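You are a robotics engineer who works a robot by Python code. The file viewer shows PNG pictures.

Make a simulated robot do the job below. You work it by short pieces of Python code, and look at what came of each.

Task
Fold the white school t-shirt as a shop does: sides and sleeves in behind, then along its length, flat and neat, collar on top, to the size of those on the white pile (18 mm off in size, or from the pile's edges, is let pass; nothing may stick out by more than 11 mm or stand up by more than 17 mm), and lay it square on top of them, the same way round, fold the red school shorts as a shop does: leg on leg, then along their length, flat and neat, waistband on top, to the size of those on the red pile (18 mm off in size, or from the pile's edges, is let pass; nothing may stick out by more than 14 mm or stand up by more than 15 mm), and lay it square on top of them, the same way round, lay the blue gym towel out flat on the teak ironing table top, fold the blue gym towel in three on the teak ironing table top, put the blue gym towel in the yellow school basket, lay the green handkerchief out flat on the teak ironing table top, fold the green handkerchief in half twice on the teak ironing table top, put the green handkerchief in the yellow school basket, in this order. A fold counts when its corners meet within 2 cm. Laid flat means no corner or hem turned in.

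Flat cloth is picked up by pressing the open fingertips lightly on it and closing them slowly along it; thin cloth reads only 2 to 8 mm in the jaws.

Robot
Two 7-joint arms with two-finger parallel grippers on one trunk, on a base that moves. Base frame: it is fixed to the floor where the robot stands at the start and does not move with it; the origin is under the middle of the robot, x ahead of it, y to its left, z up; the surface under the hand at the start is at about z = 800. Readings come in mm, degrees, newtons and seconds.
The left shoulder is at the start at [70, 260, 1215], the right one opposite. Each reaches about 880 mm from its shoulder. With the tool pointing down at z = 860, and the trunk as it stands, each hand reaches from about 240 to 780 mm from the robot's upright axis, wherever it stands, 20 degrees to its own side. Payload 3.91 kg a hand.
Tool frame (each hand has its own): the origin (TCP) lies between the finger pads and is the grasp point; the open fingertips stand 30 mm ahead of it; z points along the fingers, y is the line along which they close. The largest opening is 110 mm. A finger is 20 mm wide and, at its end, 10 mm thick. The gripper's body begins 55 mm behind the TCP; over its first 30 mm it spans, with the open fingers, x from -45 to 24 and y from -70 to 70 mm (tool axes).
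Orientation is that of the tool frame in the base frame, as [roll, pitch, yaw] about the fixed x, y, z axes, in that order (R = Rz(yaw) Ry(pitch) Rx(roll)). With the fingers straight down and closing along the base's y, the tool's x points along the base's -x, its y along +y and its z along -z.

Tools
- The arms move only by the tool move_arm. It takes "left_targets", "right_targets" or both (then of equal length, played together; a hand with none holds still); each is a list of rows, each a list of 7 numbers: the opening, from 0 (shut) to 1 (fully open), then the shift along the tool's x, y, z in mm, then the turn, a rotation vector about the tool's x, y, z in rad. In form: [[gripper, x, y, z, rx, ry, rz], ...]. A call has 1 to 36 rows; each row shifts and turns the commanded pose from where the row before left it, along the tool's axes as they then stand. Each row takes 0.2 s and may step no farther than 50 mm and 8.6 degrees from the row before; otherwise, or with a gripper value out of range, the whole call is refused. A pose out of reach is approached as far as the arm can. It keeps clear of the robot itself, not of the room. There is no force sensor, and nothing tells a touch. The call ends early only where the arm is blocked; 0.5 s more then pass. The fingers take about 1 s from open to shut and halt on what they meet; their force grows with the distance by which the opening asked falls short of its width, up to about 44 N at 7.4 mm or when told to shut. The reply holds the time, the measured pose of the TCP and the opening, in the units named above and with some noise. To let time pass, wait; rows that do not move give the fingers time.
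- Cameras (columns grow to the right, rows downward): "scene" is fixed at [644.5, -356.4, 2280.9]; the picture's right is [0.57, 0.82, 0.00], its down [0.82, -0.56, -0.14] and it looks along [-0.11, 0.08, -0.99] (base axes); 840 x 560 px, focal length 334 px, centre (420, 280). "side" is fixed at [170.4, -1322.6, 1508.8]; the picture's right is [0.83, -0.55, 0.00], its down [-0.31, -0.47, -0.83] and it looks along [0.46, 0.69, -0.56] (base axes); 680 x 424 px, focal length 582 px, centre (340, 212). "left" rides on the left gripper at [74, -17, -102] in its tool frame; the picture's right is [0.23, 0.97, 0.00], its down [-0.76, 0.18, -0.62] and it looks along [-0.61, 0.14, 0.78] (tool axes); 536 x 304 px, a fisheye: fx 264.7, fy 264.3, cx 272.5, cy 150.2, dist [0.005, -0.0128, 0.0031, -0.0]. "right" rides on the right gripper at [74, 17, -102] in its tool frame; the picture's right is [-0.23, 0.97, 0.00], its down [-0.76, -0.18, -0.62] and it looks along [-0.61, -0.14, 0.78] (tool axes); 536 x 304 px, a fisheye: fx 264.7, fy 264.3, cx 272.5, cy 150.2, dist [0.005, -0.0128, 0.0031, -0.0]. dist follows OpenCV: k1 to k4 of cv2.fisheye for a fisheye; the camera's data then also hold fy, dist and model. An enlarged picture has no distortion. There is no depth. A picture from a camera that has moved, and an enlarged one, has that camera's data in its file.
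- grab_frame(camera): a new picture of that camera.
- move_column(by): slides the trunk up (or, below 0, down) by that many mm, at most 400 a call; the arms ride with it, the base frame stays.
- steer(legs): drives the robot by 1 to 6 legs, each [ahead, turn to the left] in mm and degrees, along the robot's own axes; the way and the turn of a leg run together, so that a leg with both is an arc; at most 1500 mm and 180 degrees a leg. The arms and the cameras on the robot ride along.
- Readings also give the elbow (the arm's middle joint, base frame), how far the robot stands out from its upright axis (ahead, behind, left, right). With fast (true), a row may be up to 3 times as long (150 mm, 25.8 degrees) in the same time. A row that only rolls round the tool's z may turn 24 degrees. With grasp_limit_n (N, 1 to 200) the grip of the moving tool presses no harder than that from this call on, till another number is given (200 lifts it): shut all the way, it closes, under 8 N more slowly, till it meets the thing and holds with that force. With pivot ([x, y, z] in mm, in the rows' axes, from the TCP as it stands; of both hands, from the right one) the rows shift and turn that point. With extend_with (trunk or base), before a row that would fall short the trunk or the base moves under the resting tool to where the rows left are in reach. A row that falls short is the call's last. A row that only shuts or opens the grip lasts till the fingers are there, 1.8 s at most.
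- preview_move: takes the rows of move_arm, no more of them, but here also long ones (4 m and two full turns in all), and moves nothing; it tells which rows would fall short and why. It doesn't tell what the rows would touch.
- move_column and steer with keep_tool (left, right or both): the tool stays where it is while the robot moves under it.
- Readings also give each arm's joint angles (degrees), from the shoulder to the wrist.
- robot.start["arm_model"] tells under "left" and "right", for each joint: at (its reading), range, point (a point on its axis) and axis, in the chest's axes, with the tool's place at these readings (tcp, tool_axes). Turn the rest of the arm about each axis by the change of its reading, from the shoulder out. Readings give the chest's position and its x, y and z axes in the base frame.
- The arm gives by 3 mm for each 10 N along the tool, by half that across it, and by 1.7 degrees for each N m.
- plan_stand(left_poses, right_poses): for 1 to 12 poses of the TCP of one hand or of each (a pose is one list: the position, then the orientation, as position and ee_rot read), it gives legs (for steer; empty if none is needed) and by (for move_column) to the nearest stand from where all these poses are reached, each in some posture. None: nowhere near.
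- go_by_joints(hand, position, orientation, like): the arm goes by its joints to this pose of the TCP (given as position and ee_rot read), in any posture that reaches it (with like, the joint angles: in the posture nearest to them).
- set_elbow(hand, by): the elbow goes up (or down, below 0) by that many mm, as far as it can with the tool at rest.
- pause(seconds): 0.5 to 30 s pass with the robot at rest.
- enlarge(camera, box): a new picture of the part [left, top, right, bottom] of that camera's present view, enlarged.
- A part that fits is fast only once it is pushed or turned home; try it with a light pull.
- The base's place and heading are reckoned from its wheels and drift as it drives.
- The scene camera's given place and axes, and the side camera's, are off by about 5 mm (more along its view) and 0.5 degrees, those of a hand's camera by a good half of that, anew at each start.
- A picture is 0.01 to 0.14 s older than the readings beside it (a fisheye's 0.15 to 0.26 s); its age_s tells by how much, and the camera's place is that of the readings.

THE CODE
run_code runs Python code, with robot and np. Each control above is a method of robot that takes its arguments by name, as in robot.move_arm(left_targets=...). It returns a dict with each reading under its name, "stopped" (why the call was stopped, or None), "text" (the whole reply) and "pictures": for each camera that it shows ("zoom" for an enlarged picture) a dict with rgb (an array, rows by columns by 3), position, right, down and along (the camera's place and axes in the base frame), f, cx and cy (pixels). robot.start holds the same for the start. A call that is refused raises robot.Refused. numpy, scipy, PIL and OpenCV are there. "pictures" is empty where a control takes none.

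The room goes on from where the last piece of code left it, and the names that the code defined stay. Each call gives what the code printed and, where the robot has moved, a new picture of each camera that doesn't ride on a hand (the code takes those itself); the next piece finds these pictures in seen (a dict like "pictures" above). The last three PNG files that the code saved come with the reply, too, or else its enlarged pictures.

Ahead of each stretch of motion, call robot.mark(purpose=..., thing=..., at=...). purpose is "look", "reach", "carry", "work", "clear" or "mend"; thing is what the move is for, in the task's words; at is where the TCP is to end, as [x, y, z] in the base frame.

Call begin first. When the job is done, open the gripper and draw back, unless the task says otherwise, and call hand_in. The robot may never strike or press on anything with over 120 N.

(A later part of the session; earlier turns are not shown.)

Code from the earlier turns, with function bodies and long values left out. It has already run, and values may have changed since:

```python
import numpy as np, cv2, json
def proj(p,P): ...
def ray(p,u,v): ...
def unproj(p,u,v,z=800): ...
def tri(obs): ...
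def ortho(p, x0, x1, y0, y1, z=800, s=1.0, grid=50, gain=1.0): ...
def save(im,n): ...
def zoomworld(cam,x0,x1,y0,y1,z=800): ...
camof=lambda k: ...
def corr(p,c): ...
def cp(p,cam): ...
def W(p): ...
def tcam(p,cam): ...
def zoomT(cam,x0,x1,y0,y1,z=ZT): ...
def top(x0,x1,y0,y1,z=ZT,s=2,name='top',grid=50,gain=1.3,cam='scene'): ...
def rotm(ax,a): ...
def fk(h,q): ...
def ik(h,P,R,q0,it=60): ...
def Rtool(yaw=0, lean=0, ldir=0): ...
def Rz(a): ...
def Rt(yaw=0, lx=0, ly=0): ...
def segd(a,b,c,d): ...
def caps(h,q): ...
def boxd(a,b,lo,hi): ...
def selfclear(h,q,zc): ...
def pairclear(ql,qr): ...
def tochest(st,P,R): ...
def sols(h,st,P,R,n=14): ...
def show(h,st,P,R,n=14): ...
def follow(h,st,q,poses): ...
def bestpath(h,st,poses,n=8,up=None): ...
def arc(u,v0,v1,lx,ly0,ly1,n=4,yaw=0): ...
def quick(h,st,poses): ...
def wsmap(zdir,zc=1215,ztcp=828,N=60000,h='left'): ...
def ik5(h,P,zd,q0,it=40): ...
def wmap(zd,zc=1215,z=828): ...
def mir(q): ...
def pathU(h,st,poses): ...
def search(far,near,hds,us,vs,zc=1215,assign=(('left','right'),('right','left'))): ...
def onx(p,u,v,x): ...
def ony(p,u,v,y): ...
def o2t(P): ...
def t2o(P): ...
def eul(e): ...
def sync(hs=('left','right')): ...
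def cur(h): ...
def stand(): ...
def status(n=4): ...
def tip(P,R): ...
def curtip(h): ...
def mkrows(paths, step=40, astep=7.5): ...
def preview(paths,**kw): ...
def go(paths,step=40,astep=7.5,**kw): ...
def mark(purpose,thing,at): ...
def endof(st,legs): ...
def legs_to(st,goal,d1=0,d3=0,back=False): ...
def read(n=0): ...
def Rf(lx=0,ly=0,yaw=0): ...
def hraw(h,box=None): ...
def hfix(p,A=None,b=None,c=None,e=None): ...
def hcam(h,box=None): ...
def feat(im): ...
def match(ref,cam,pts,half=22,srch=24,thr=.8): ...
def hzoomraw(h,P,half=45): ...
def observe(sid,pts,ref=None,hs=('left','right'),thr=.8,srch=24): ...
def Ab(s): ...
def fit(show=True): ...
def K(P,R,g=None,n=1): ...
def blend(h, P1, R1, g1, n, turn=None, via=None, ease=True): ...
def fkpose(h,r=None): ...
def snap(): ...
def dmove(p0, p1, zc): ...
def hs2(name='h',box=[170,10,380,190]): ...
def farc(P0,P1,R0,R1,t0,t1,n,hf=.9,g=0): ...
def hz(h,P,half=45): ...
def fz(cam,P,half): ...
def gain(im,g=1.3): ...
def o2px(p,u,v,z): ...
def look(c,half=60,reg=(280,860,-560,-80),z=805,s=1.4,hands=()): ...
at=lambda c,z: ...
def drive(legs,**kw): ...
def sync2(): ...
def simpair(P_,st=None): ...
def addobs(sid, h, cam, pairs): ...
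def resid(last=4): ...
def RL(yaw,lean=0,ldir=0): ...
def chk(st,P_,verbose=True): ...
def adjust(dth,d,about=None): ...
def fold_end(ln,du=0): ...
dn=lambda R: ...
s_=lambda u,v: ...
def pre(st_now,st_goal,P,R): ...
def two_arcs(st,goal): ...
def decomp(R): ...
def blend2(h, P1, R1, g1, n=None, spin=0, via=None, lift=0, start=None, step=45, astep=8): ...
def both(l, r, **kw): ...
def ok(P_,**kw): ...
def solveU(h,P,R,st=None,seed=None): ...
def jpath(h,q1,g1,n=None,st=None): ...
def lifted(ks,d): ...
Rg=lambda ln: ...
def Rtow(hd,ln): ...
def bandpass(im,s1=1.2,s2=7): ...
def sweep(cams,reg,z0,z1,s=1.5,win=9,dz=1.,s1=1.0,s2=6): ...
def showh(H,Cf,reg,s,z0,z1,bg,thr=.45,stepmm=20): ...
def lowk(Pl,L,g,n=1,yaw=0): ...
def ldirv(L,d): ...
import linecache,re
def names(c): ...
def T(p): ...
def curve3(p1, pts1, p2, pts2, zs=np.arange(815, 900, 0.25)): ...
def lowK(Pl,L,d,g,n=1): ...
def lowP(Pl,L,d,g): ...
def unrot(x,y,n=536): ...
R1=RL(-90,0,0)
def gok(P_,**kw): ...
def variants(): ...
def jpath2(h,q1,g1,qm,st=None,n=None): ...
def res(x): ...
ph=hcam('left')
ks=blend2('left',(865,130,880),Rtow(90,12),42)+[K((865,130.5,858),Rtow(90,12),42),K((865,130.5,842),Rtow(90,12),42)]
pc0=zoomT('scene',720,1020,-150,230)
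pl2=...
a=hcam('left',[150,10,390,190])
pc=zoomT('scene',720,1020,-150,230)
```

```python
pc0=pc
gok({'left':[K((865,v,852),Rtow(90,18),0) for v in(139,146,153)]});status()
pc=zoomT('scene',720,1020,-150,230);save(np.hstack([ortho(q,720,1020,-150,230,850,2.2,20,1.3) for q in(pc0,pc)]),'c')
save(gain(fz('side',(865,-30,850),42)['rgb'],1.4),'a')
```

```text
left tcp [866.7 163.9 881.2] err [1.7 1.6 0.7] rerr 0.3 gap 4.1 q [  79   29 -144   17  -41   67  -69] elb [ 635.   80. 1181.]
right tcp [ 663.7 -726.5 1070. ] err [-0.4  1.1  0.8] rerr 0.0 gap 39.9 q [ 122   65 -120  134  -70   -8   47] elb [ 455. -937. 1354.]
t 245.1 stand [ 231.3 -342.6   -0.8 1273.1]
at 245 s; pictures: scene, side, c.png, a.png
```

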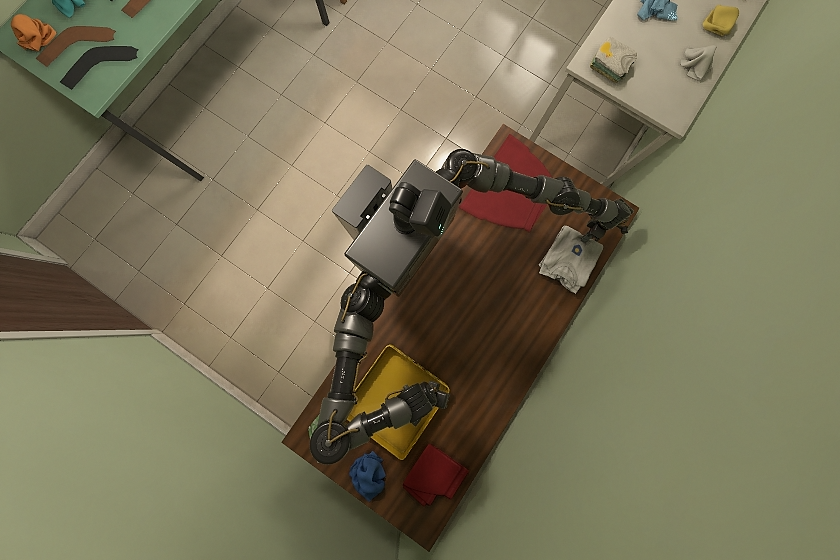

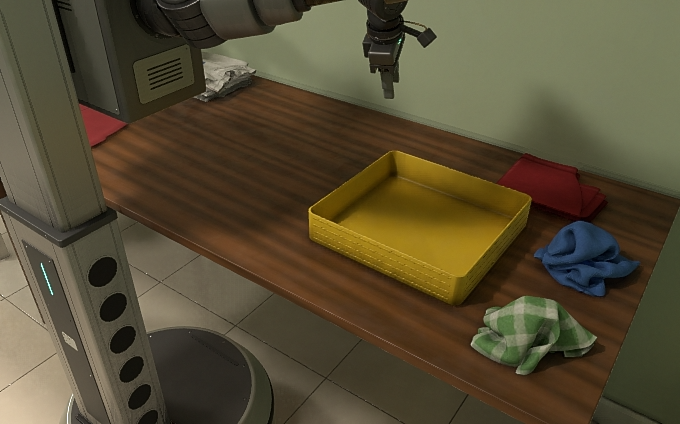

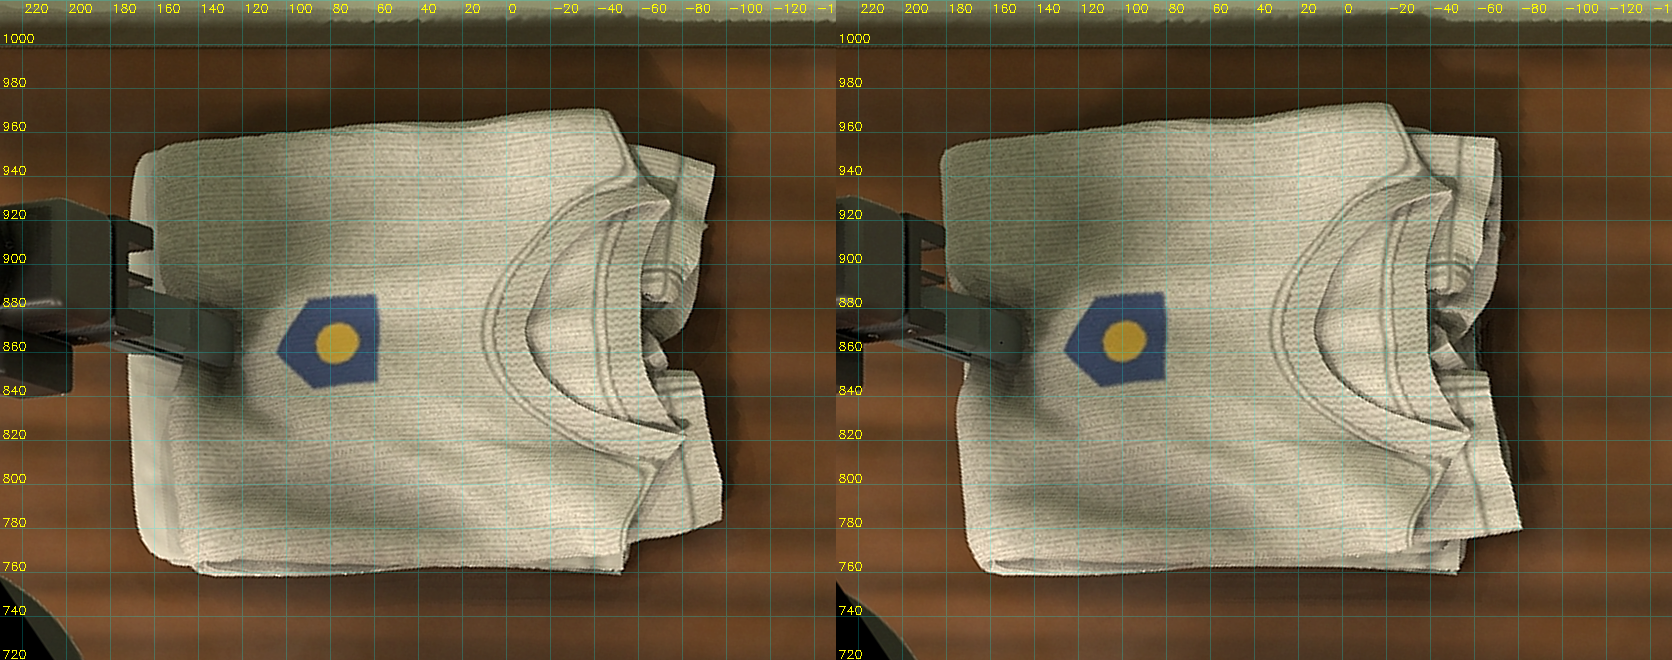

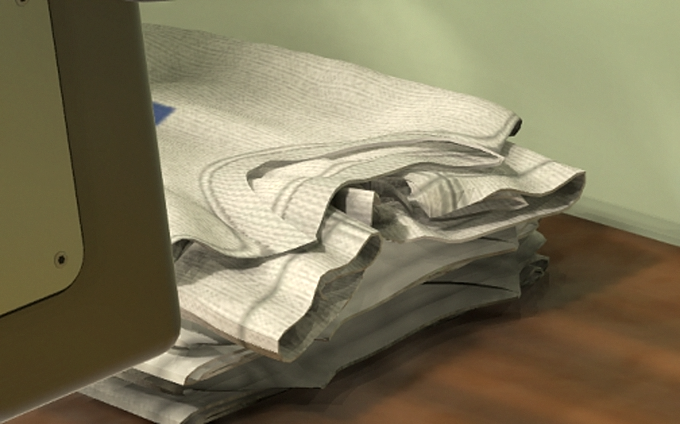

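```python
pc0=pc
gok({'left':[K((869,156,851),Rtow(87,16),0),K((872,160,850),Rtow(85,14),0),K((873,163,848),Rtow(84,12),0)]});status()
pc=zoomT('scene',720,1020,-150,230);save(np.hstack([ortho(q,720,1020,-150,230,850,2.2,20,1.3) for q in(pc0,pc)]),'c')
save(gain(fz('side',(865,-30,850),42)['rgb'],1.4),'a')
```

```text
Traceback (most recent call last):
  File "code133", line 2, in <module>
    gok({'left':[K((869,156,851),Rtow(87,16),0),K((872,160,850),Rtow(85,14),0),K((873,163,848),Rtow(84,12),0)]});status()
    ~~~^^^^^^^^^^^^^^^^^^^^^^^^^^^^^^^^^^^^^^^^^^^^^^^^^^^^^^^^^^^^^^^^^^^^^^^^^^^^^^^^^^^^^^^^^^^^^^^^^^^^^^^^^
  File "code119", line 3, in gok
    if not o: raise RuntimeError('preview: '+t[:400])
              ^^^^^^^^^^^^^^^^^^^^^^^^^^^^^^^^^^^^^^^
RuntimeError: preview: left hand would fall short: row 2 (row 2: joint 3 at its end (1 is at the shoulder); short by 7.0 mm and 3.0 degrees; another posture of the arm reaches the last pose; with extend_with the robot looks for a place from which the rows are in reach)
at 245 s; pictures: scene, side
```

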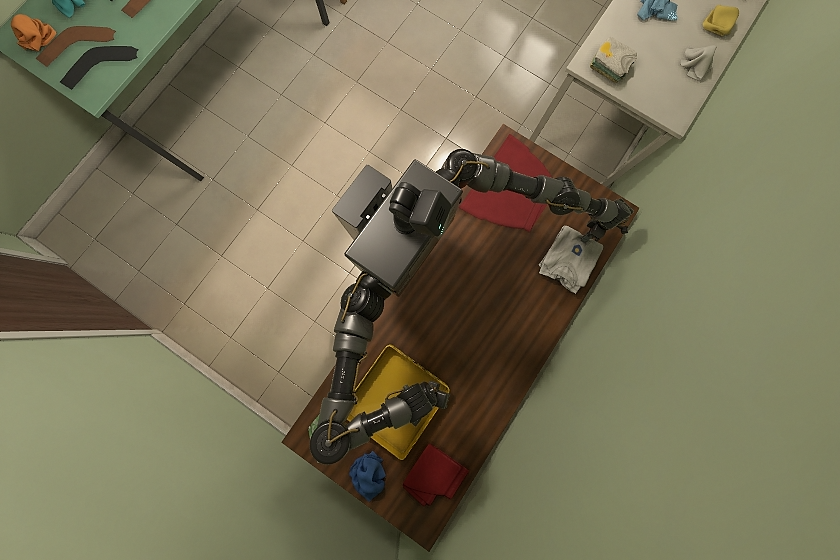

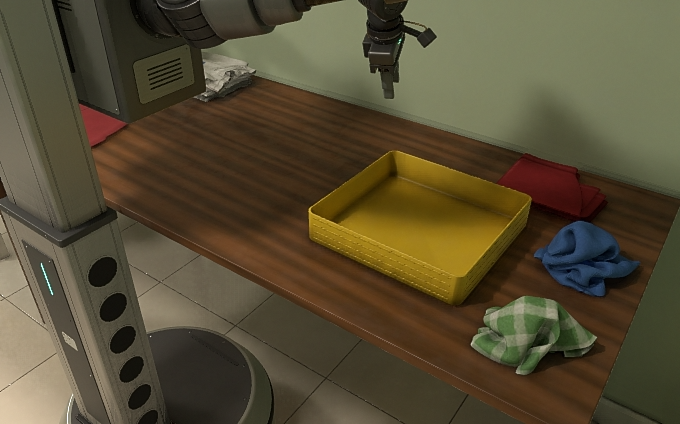

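```python
for a,b,c in((10,4,0),(8,0,-4),(12,8,6)):
  for fw in(0,6):
    Rr=lambda hd,ln:rotm([0,-1,0],np.radians(fw))@Rtow(hd,ln)
    kk=[K((867,154,851),Rr(88,a),0),K((871,159,850),Rr(86,b),0),K((873,163,848),Rr(84,c),0)]
    rel=[K((873,163+g/2,848),Rr(84,c),g) for g in(10,22,34)]+[K((873,175,890),Rr(84,c),34)]
    print(a,fw,ok({'left':kk+rel})[1][:110])
```

```text
10 0 every row is in reach
10 6 every row is in reach
8 0 every row is in reach
8 6 every row is in reach
12 0 left hand would fall short: row 6 (row 6: joint 3 at its end (1 is at the shoulder); short by 8.0 mm and 0.0 d
12 6 every row is in reach
at 245 s; pictures: scene, side
```

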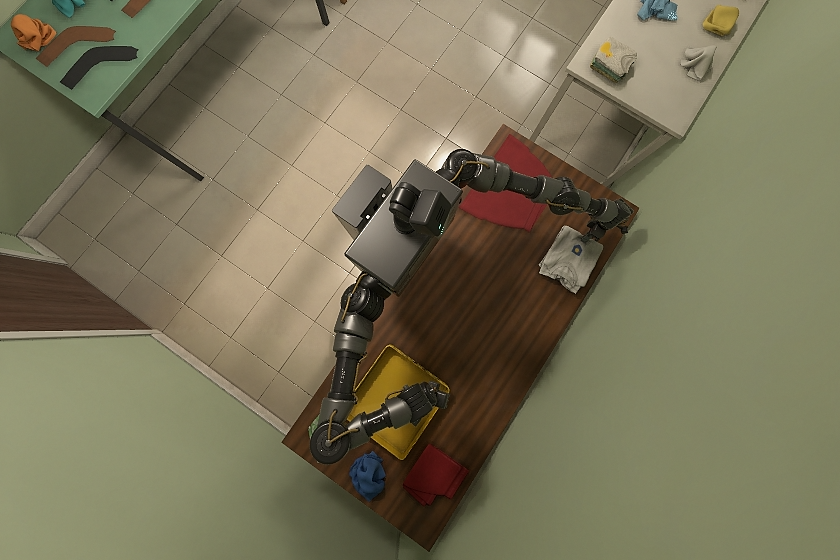

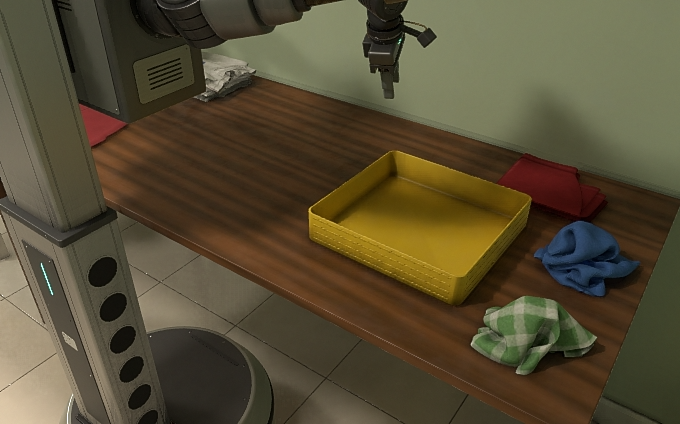

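```python
pc0=pc
gok({'left':[K((867,154,851),Rtow(88,10),0),K((871,159,850),Rtow(86,4),0),K((873,162,849),Rtow(84,0),0)]});status()
pc=zoomT('scene',720,1020,-150,230);save(np.hstack([ortho(q,720,1020,-150,230,850,2.2,20,1.3) for q in(pc0,pc)]),'c')
save(gain(fz('side',(865,-30,850),42)['rgb'],1.4),'a')
```

```text
left tcp [874.2 161.8 880.3] err [ 1.2 -0.2  1.3] rerr 0.4 gap 4.1 q [  82   26 -134   21  -60   40  -85] elb [ 649.   55. 1200.]
right tcp [ 663.2 -726.8 1069.9] err [-0.9  0.9  0.7] rerr 0.0 gap 39.9 q [ 122   65 -120  134  -70   -8   47] elb [ 455. -937. 1354.]
t 246.4 stand [ 230.8 -342.9   -0.8 1273.5]
at 247 s; pictures: scene, side, c.png, a.png
```

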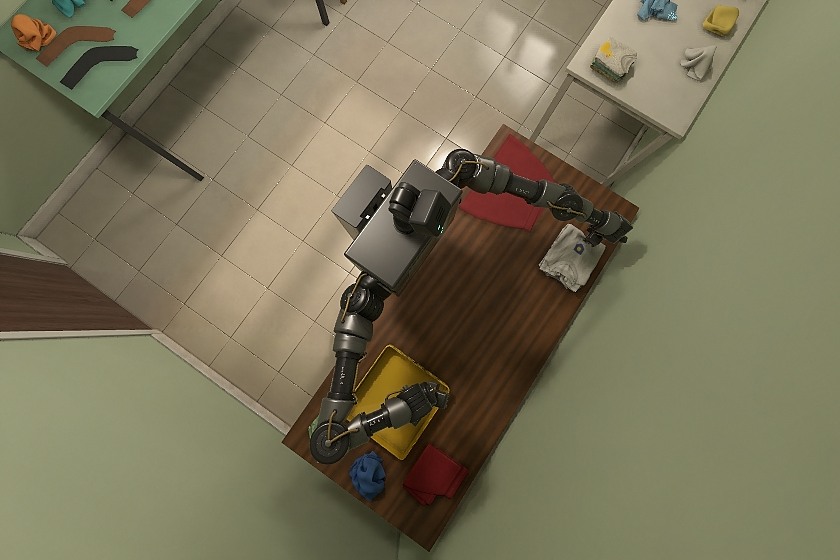

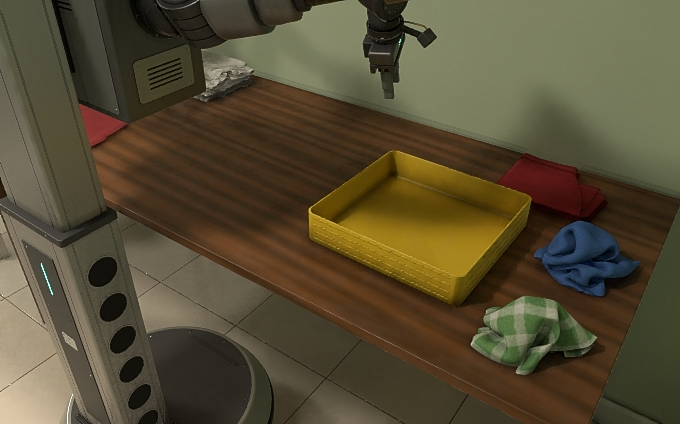

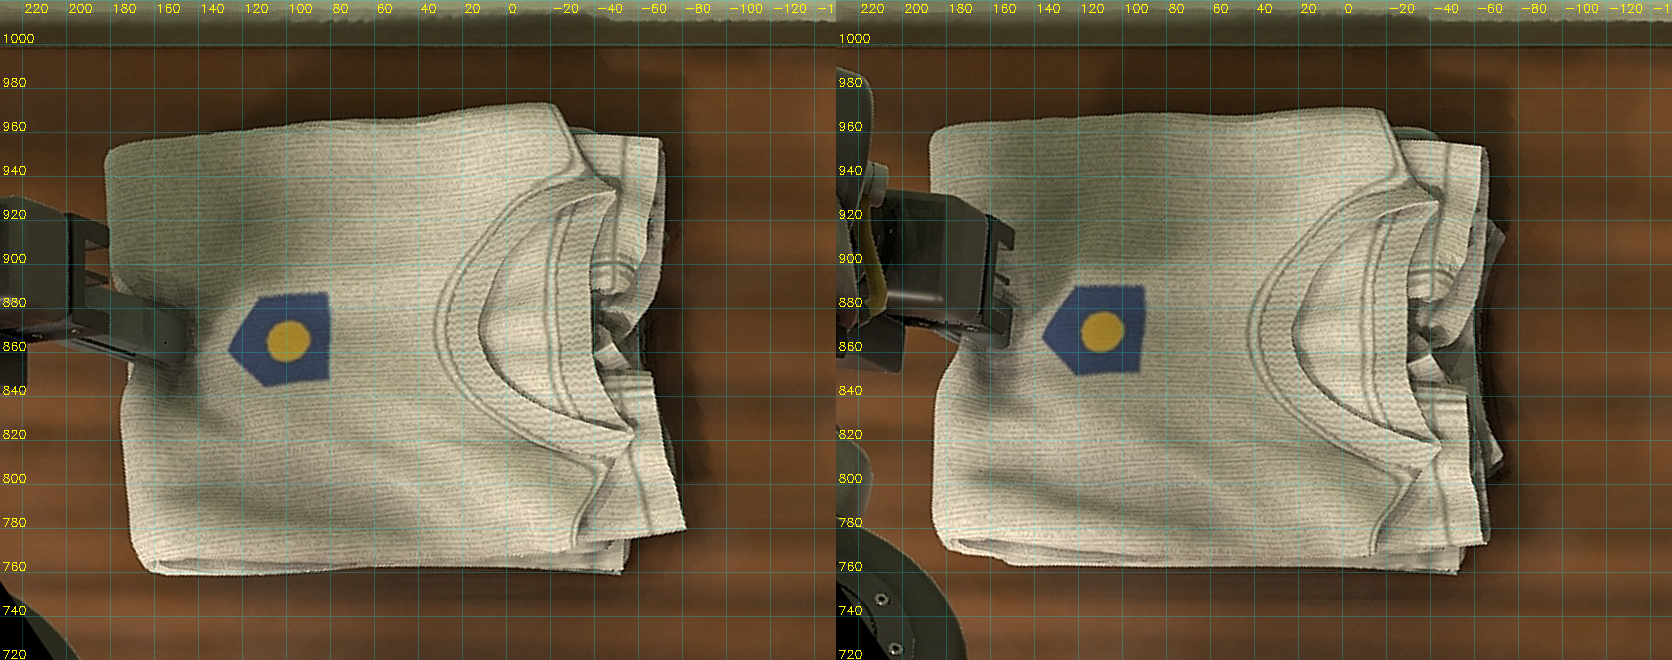

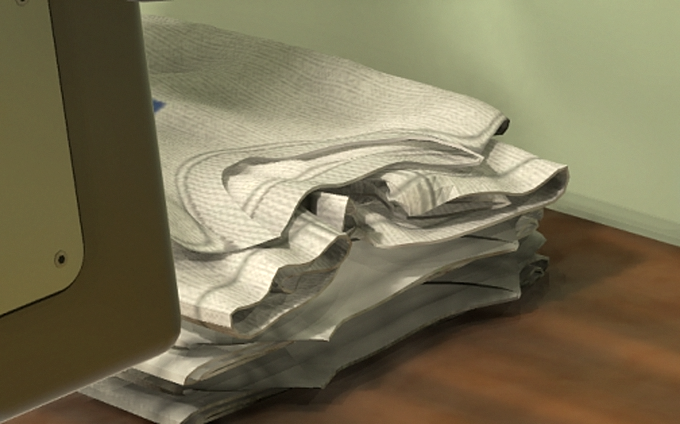

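```python
Rr=Rtow(84,0)
mark('clear','white school t-shirt',(875,120,935))
rel=[K((873,162+g/2,849),Rr,g) for g in(8,16,24,30)]+[K((873,176,862),Rr,34),K((873,168,885),Rr,34)]
go1=blend2('left',(880,40,905),RL(-10,22,78),24,start=(np.array([873,168,885.]),Rr,34),via=(875,140,912))
gok({'left':rel+go1});status()
pc=zoomT('scene',720,1020,-150,230);save(ortho(pc,720,1020,-150,230,855,3,20,1.3),'c')
ps=fz('side',(865,-20,850),36);save(gain(ps['rgb'],1.4),'a');V3=hcam('left');save(gain(V3['rgb'],1.2),'b')
```

```text
left tcp [880.2  29.6 932.4] err [ 2.5  0.6 -0.4] rerr 0.3 gap 23.8 q [  91   23 -117   59  -77   -6  -61] elb [ 666.   35. 1260.]
right tcp [ 663.8 -725.1 1068.4] err [-0.3  2.6 -0.8] rerr 0.0 gap 39.9 q [ 122   65 -120  134  -70   -8   47] elb [ 454. -938. 1355.]
t 249.8 stand [ 230.5 -341.    -0.8 1271.6]
at 250 s; pictures: scene, side, c.png, a.png, b.png
```

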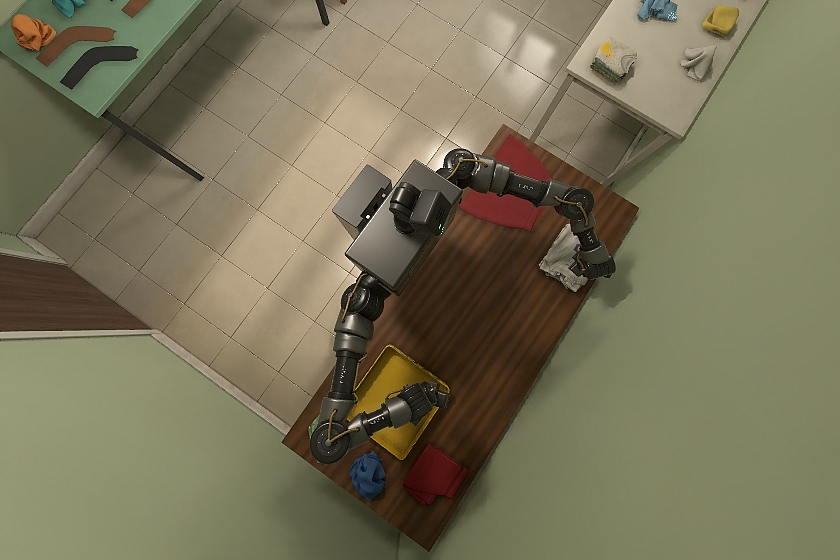

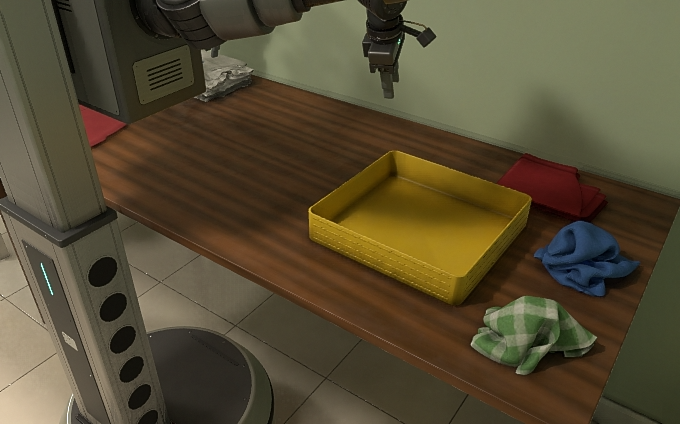

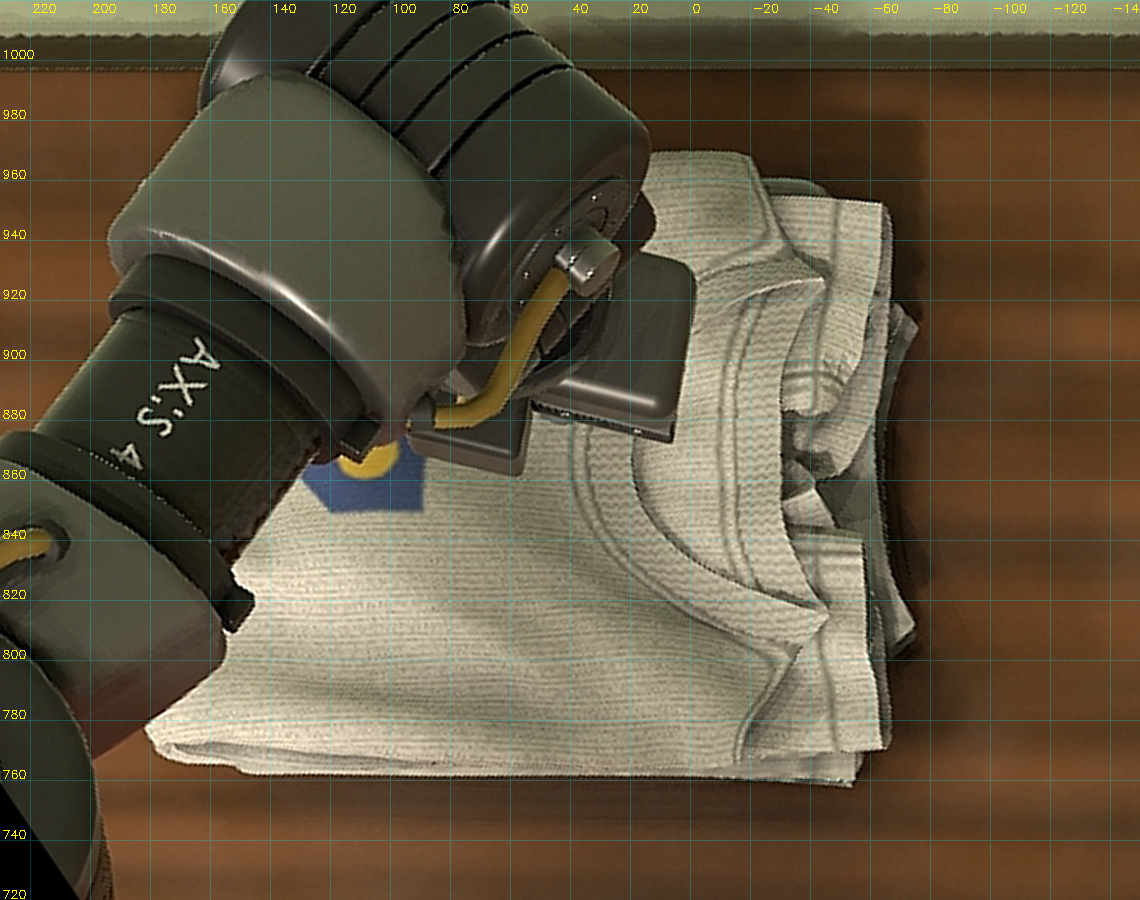

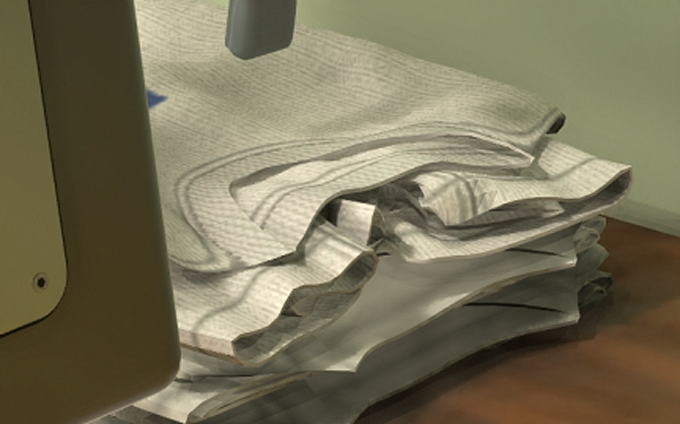

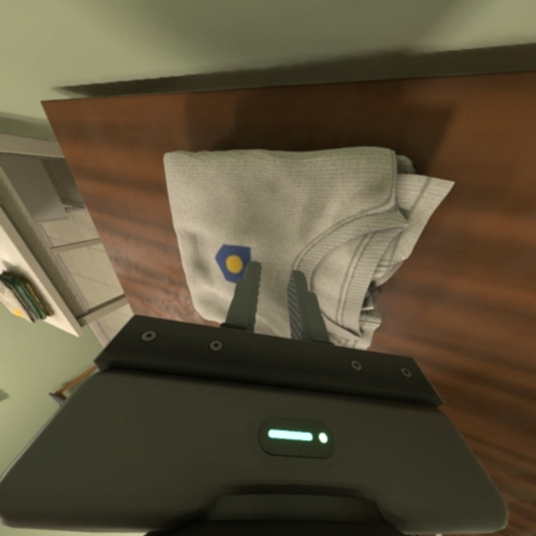

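```python
for n_,s,c_ in(('far shoulder',(563,116),(968,-20)),('far tip',(533,160),(926,-45)),('far hem top',(630,167),(952,-64)),('near tip',(300,256),(816,-46)),('near hem top',(233,342),(770,-63)),('near flap inner',(372,252),(839,-58)),('near neck pt',(215,271),(802,-33))):
    print(n_,*[np.round(a,1) for a in tri([(ps,*s),(pc,*o2px(pc,*c_,855))])])
save(gain(fz('side',(950,-25,850),13)['rgb'],1.6),'a');save(gain(fz('side',(790,-25,850),16)['rgb'],1.6),'b')
reg=(750,990,-80,200)
H,Cf=sweep([V3,pc],reg,835,880,s=1.5,win=9)
save(showh(H,Cf,reg,1.5,835,880,ortho(V3,*reg,858,1.5,0,1.2),thr=.3),'c')
```

```text
far shoulder [968.1 -18.8 853.1] [0.8 0.8]
far tip [925.2 -45.4 856.6] [0.3 0.3]
far hem top [953.5 -61.7 849.2] [0.5 0.5]
near tip [815.5 -48.2 859.2] [0.8 0.8]
near hem top [772.  -61.4 848.4] [0.9 0.9]
near flap inner [838.5 -57.9 855.5] [0.4 0.4]
near neck pt [799.9 -31.2 855.3] [2.8 2.8]
at 250 s; pictures: a.png, b.png, c.png
```

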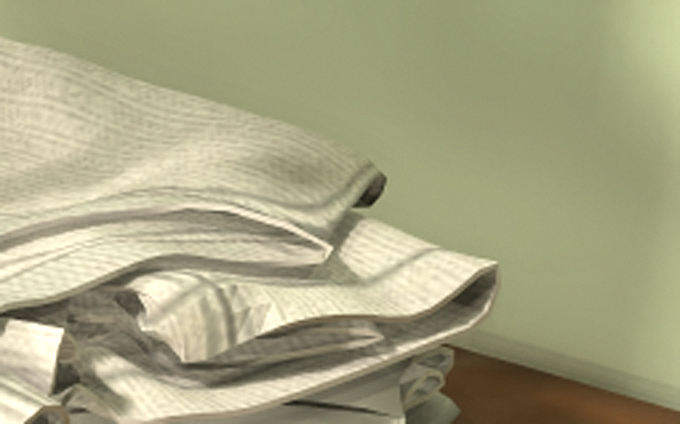

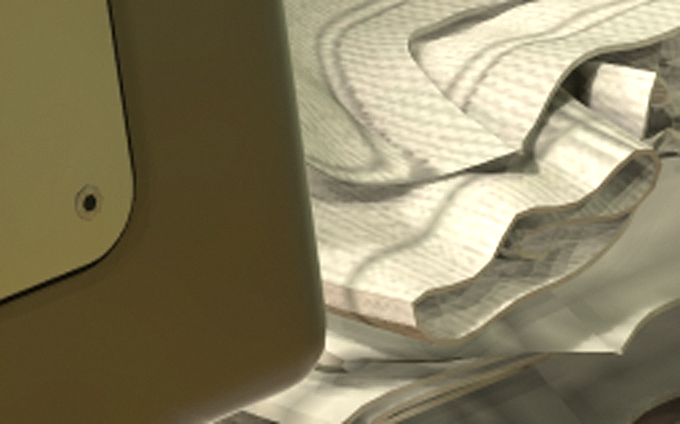

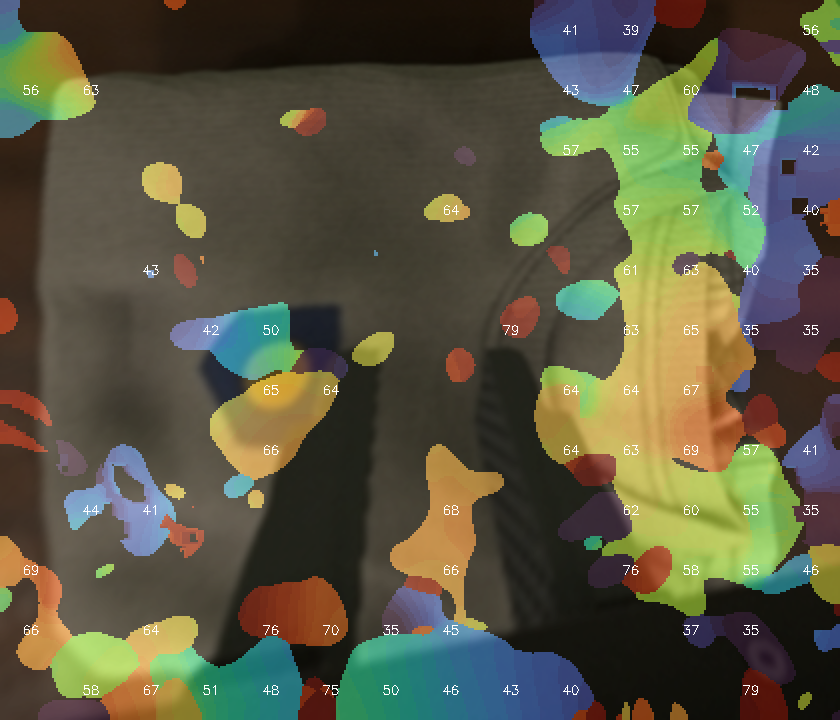

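```python
pc0=pc
mark('work','white school t-shirt',(870,-50,875))
ks=blend2('left',(870,-28,880),R1,100)+[K((870,-28,860),R1,100),K((870,-28,848),R1,100),K((870,-28,845),R1,100)]+[K((870,v,845),R1,100) for v in(-33,-38,-43)]
gok({'left':ks});status()
pc=zoomT('scene',720,1020,-150,230);save(np.hstack([ortho(q,720,1020,-150,230,855,2.2,20,1.3) for q in(pc0,pc)]),'c')
save(gain(fz('side',(865,-20,850),36)['rgb'],1.4),'a');save(gain(hcam('left',[130,0,410,200])['rgb'],1.2),'b')
```

```text
left tcp [870.9 -40.7 878.8] err [0.9 2.3 3.8] rerr 0.5 gap 99.7 q [  90   22 -126   59  -58   17 -137] elb [ 666.   27. 1248.]
right tcp [ 663.3 -725.4 1068.3] err [-0.7  2.2 -0.9] rerr 0.0 gap 39.9 q [ 122   65 -120  134  -70   -8   47] elb [ 454. -937. 1352.]
t 253.8 stand [ 229.  -342.5   -0.8 1271.8]
at 254 s; pictures: scene, side, c.png, a.png, b.png
```

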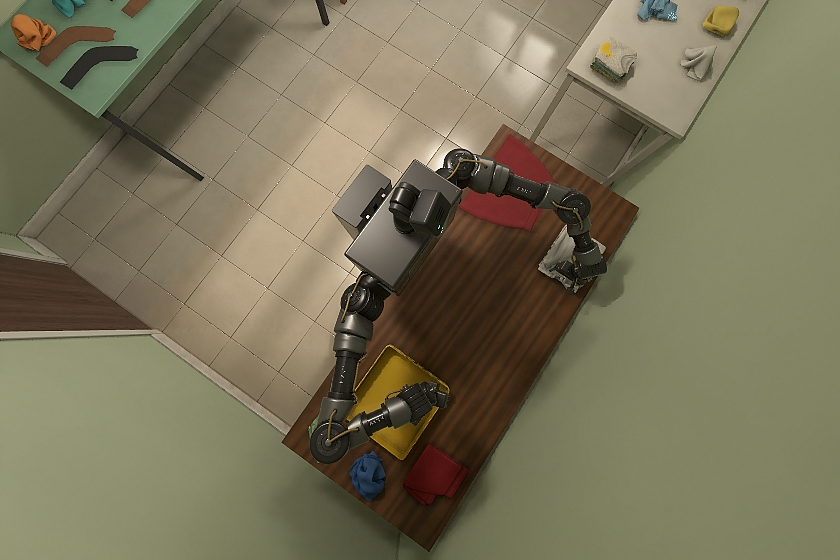

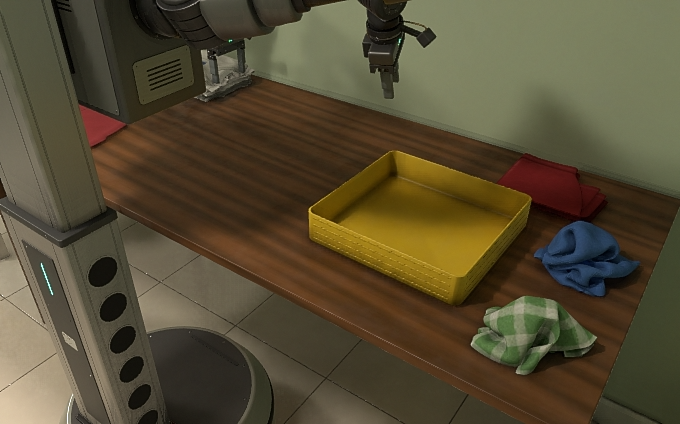

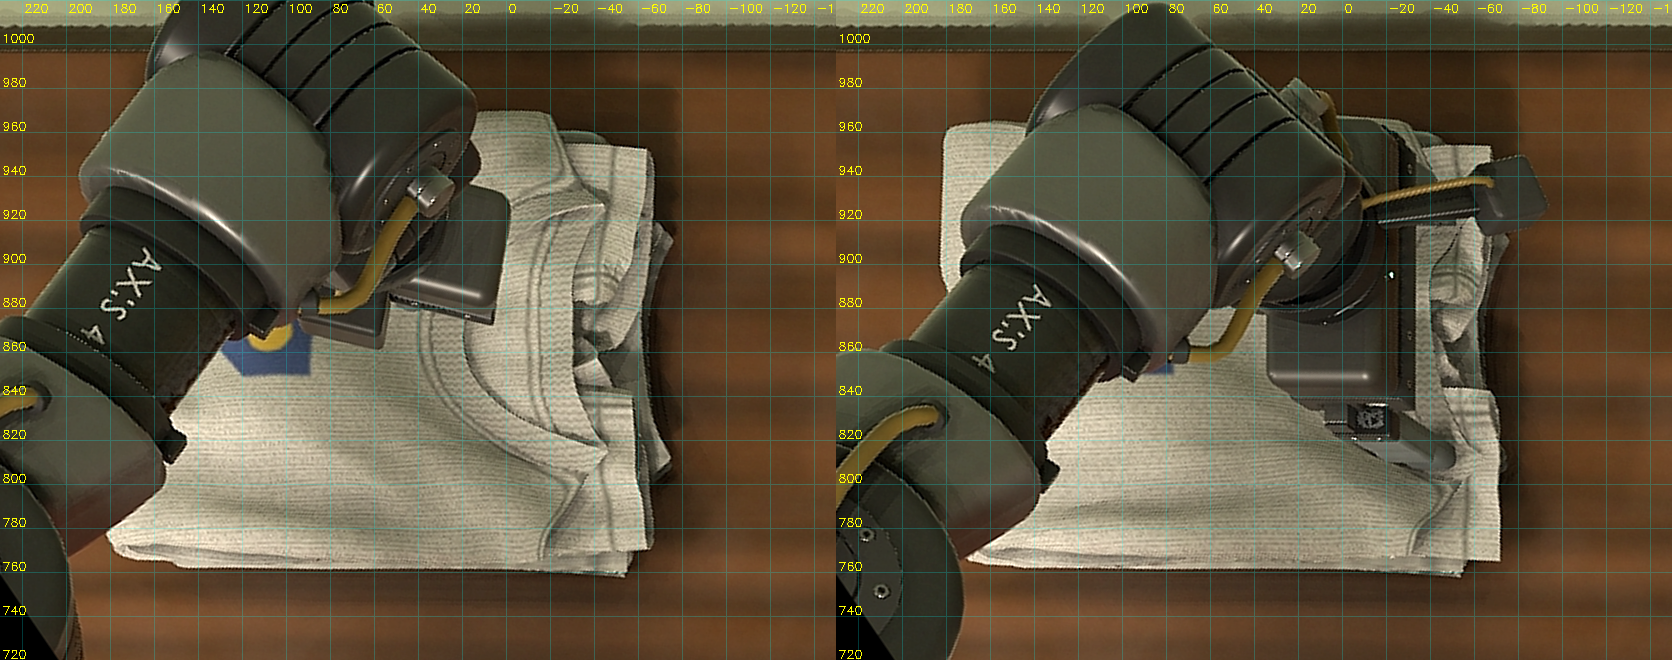

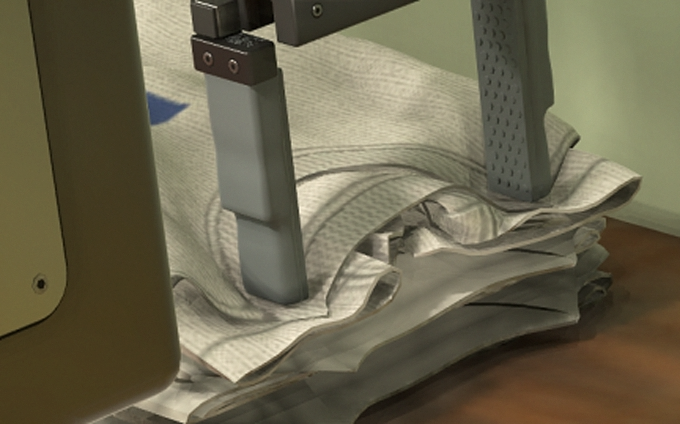

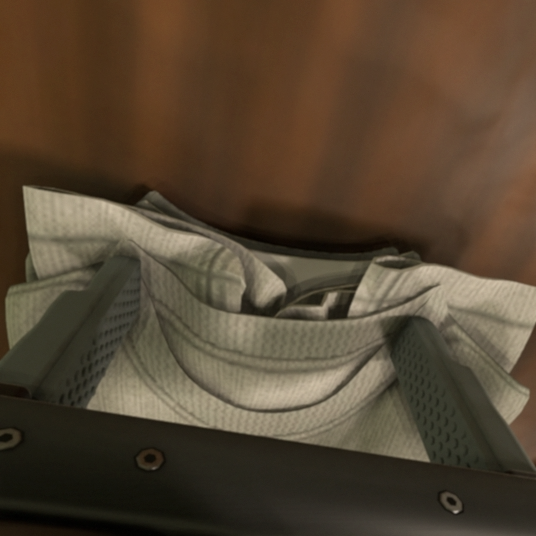

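```python
pc0=pc
go({'left':[K((870,v,845.5),R1,100) for v in(-46,-49)]});status()
pc=zoomT('scene',720,1020,-150,230);save(np.hstack([ortho(q,720,1020,-150,230,855,2.2,20,1.3) for q in(pc0,pc)]),'c')
save(gain(fz('side',(865,-20,850),36)['rgb'],1.4),'a');save(gain(hcam('left',[130,0,410,200])['rgb'],1.2),'b')
```

```text
left tcp [871.6 -46.5 877.4] err [1.6 2.5 1.9] rerr 0.5 gap 99.7 q [  89   21 -126   59  -58   17 -137] elb [ 667.   24. 1251.]
right tcp [ 663.2 -725.5 1068.6] err [-0.9  2.2 -0.6] rerr 0.0 gap 39.9 q [ 122   65 -120  134  -70   -8   47] elb [ 455. -936. 1358.]
t 254.6 stand [ 228.9 -342.5   -0.8 1271.8]
at 255 s; pictures: scene, side, c.png, a.png, b.png
```

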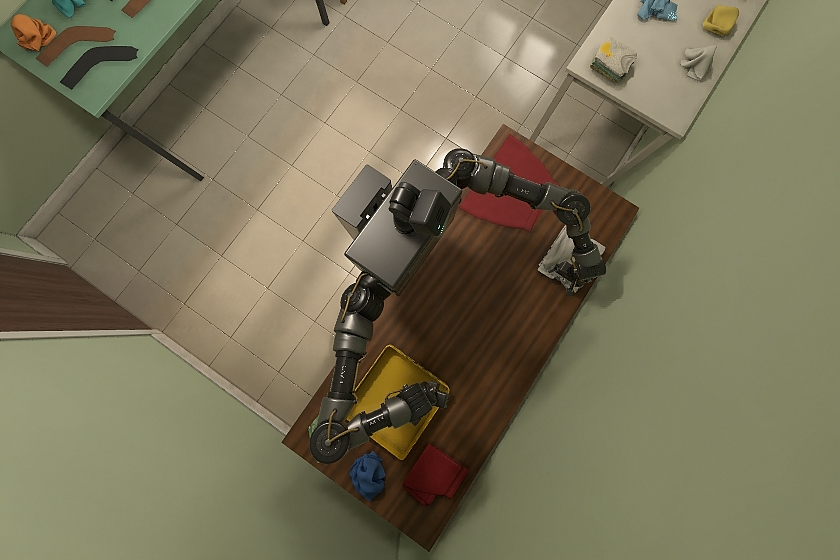

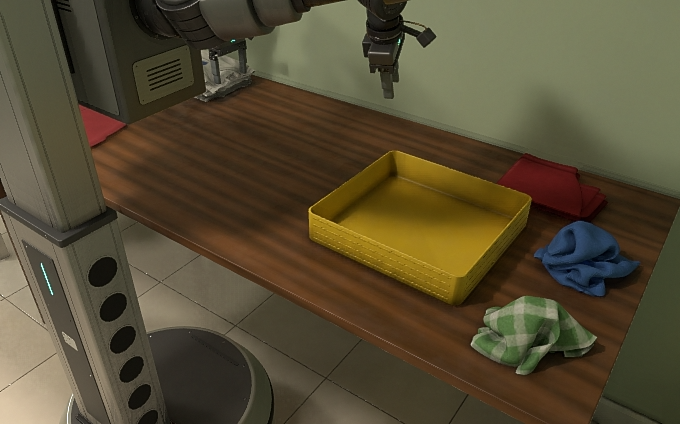

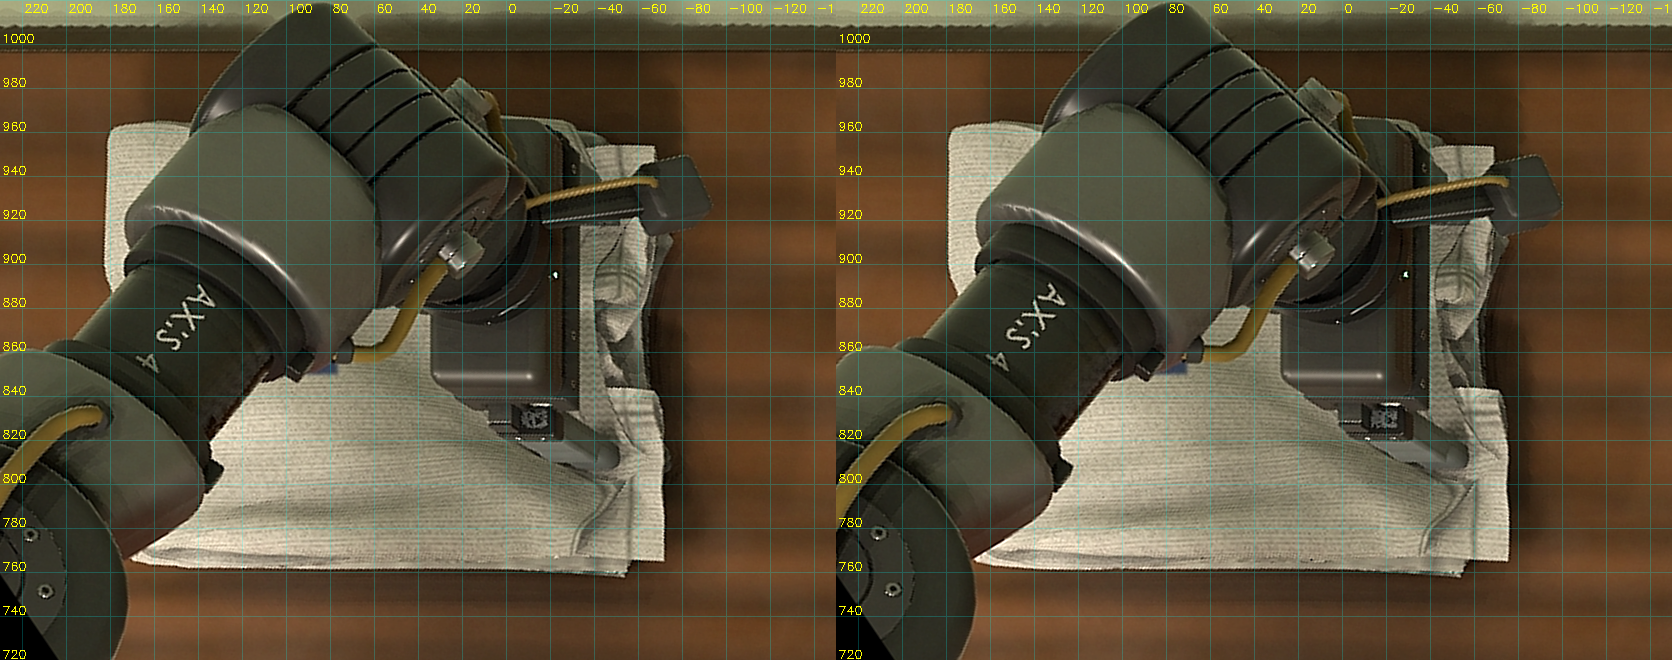

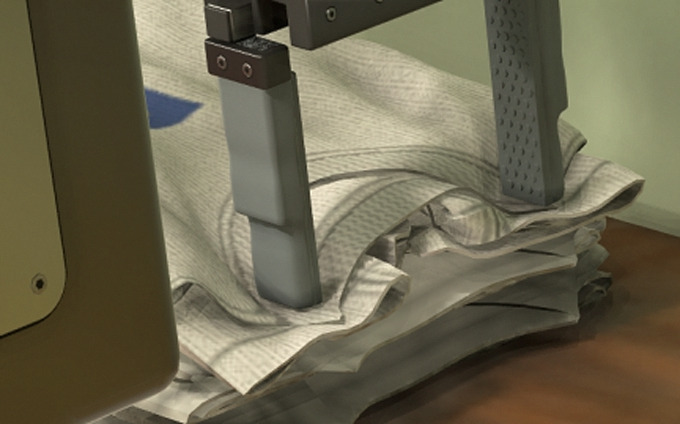

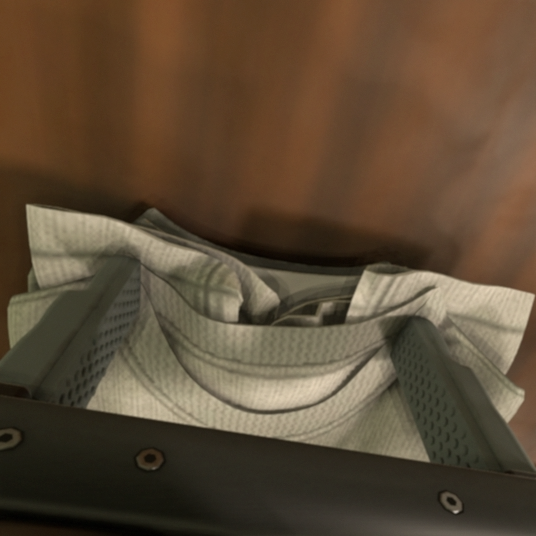

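```python
mark('clear','white school t-shirt',(780,120,960))
gok({'left':[K((870,-47,856),R1,100),K((870,-44,880),R1,96),K((868,-10,915),R1,80),K((866,30,930),R1,70)]})
V1=hcam('left')
gok({'left':blend2('left',(760,120,930),RL(-50,0,0),50)});status()
V2=hcam('left')
pc=zoomT('scene',720,1020,-150,230);save(ortho(pc,720,1020,-150,230,852,3,20,1.3),'c')
save(gain(fz('side',(865,-20,850),36)['rgb'],1.4),'a');save(gain(np.hstack([V1['rgb'],V2['rgb']]),1.2),'b')
```

```text
left tcp [760.4 120.1 959.9] err [ 0.4  0.1 -0.1] rerr 0.6 gap 49.6 q [ 101   54 -120   88  -69    7 -106] elb [ 553.  204. 1302.]
right tcp [ 663.8 -726.8 1069.1] err [-0.3  0.9 -0.1] rerr 0.0 gap 39.9 q [ 122   65 -120  134  -70   -8   47] elb [ 455. -936. 1358.]
t 258.2 stand [ 231.3 -342.1   -0.8 1271.3]
at 258 s; pictures: scene, side, c.png, a.png, b.png
```

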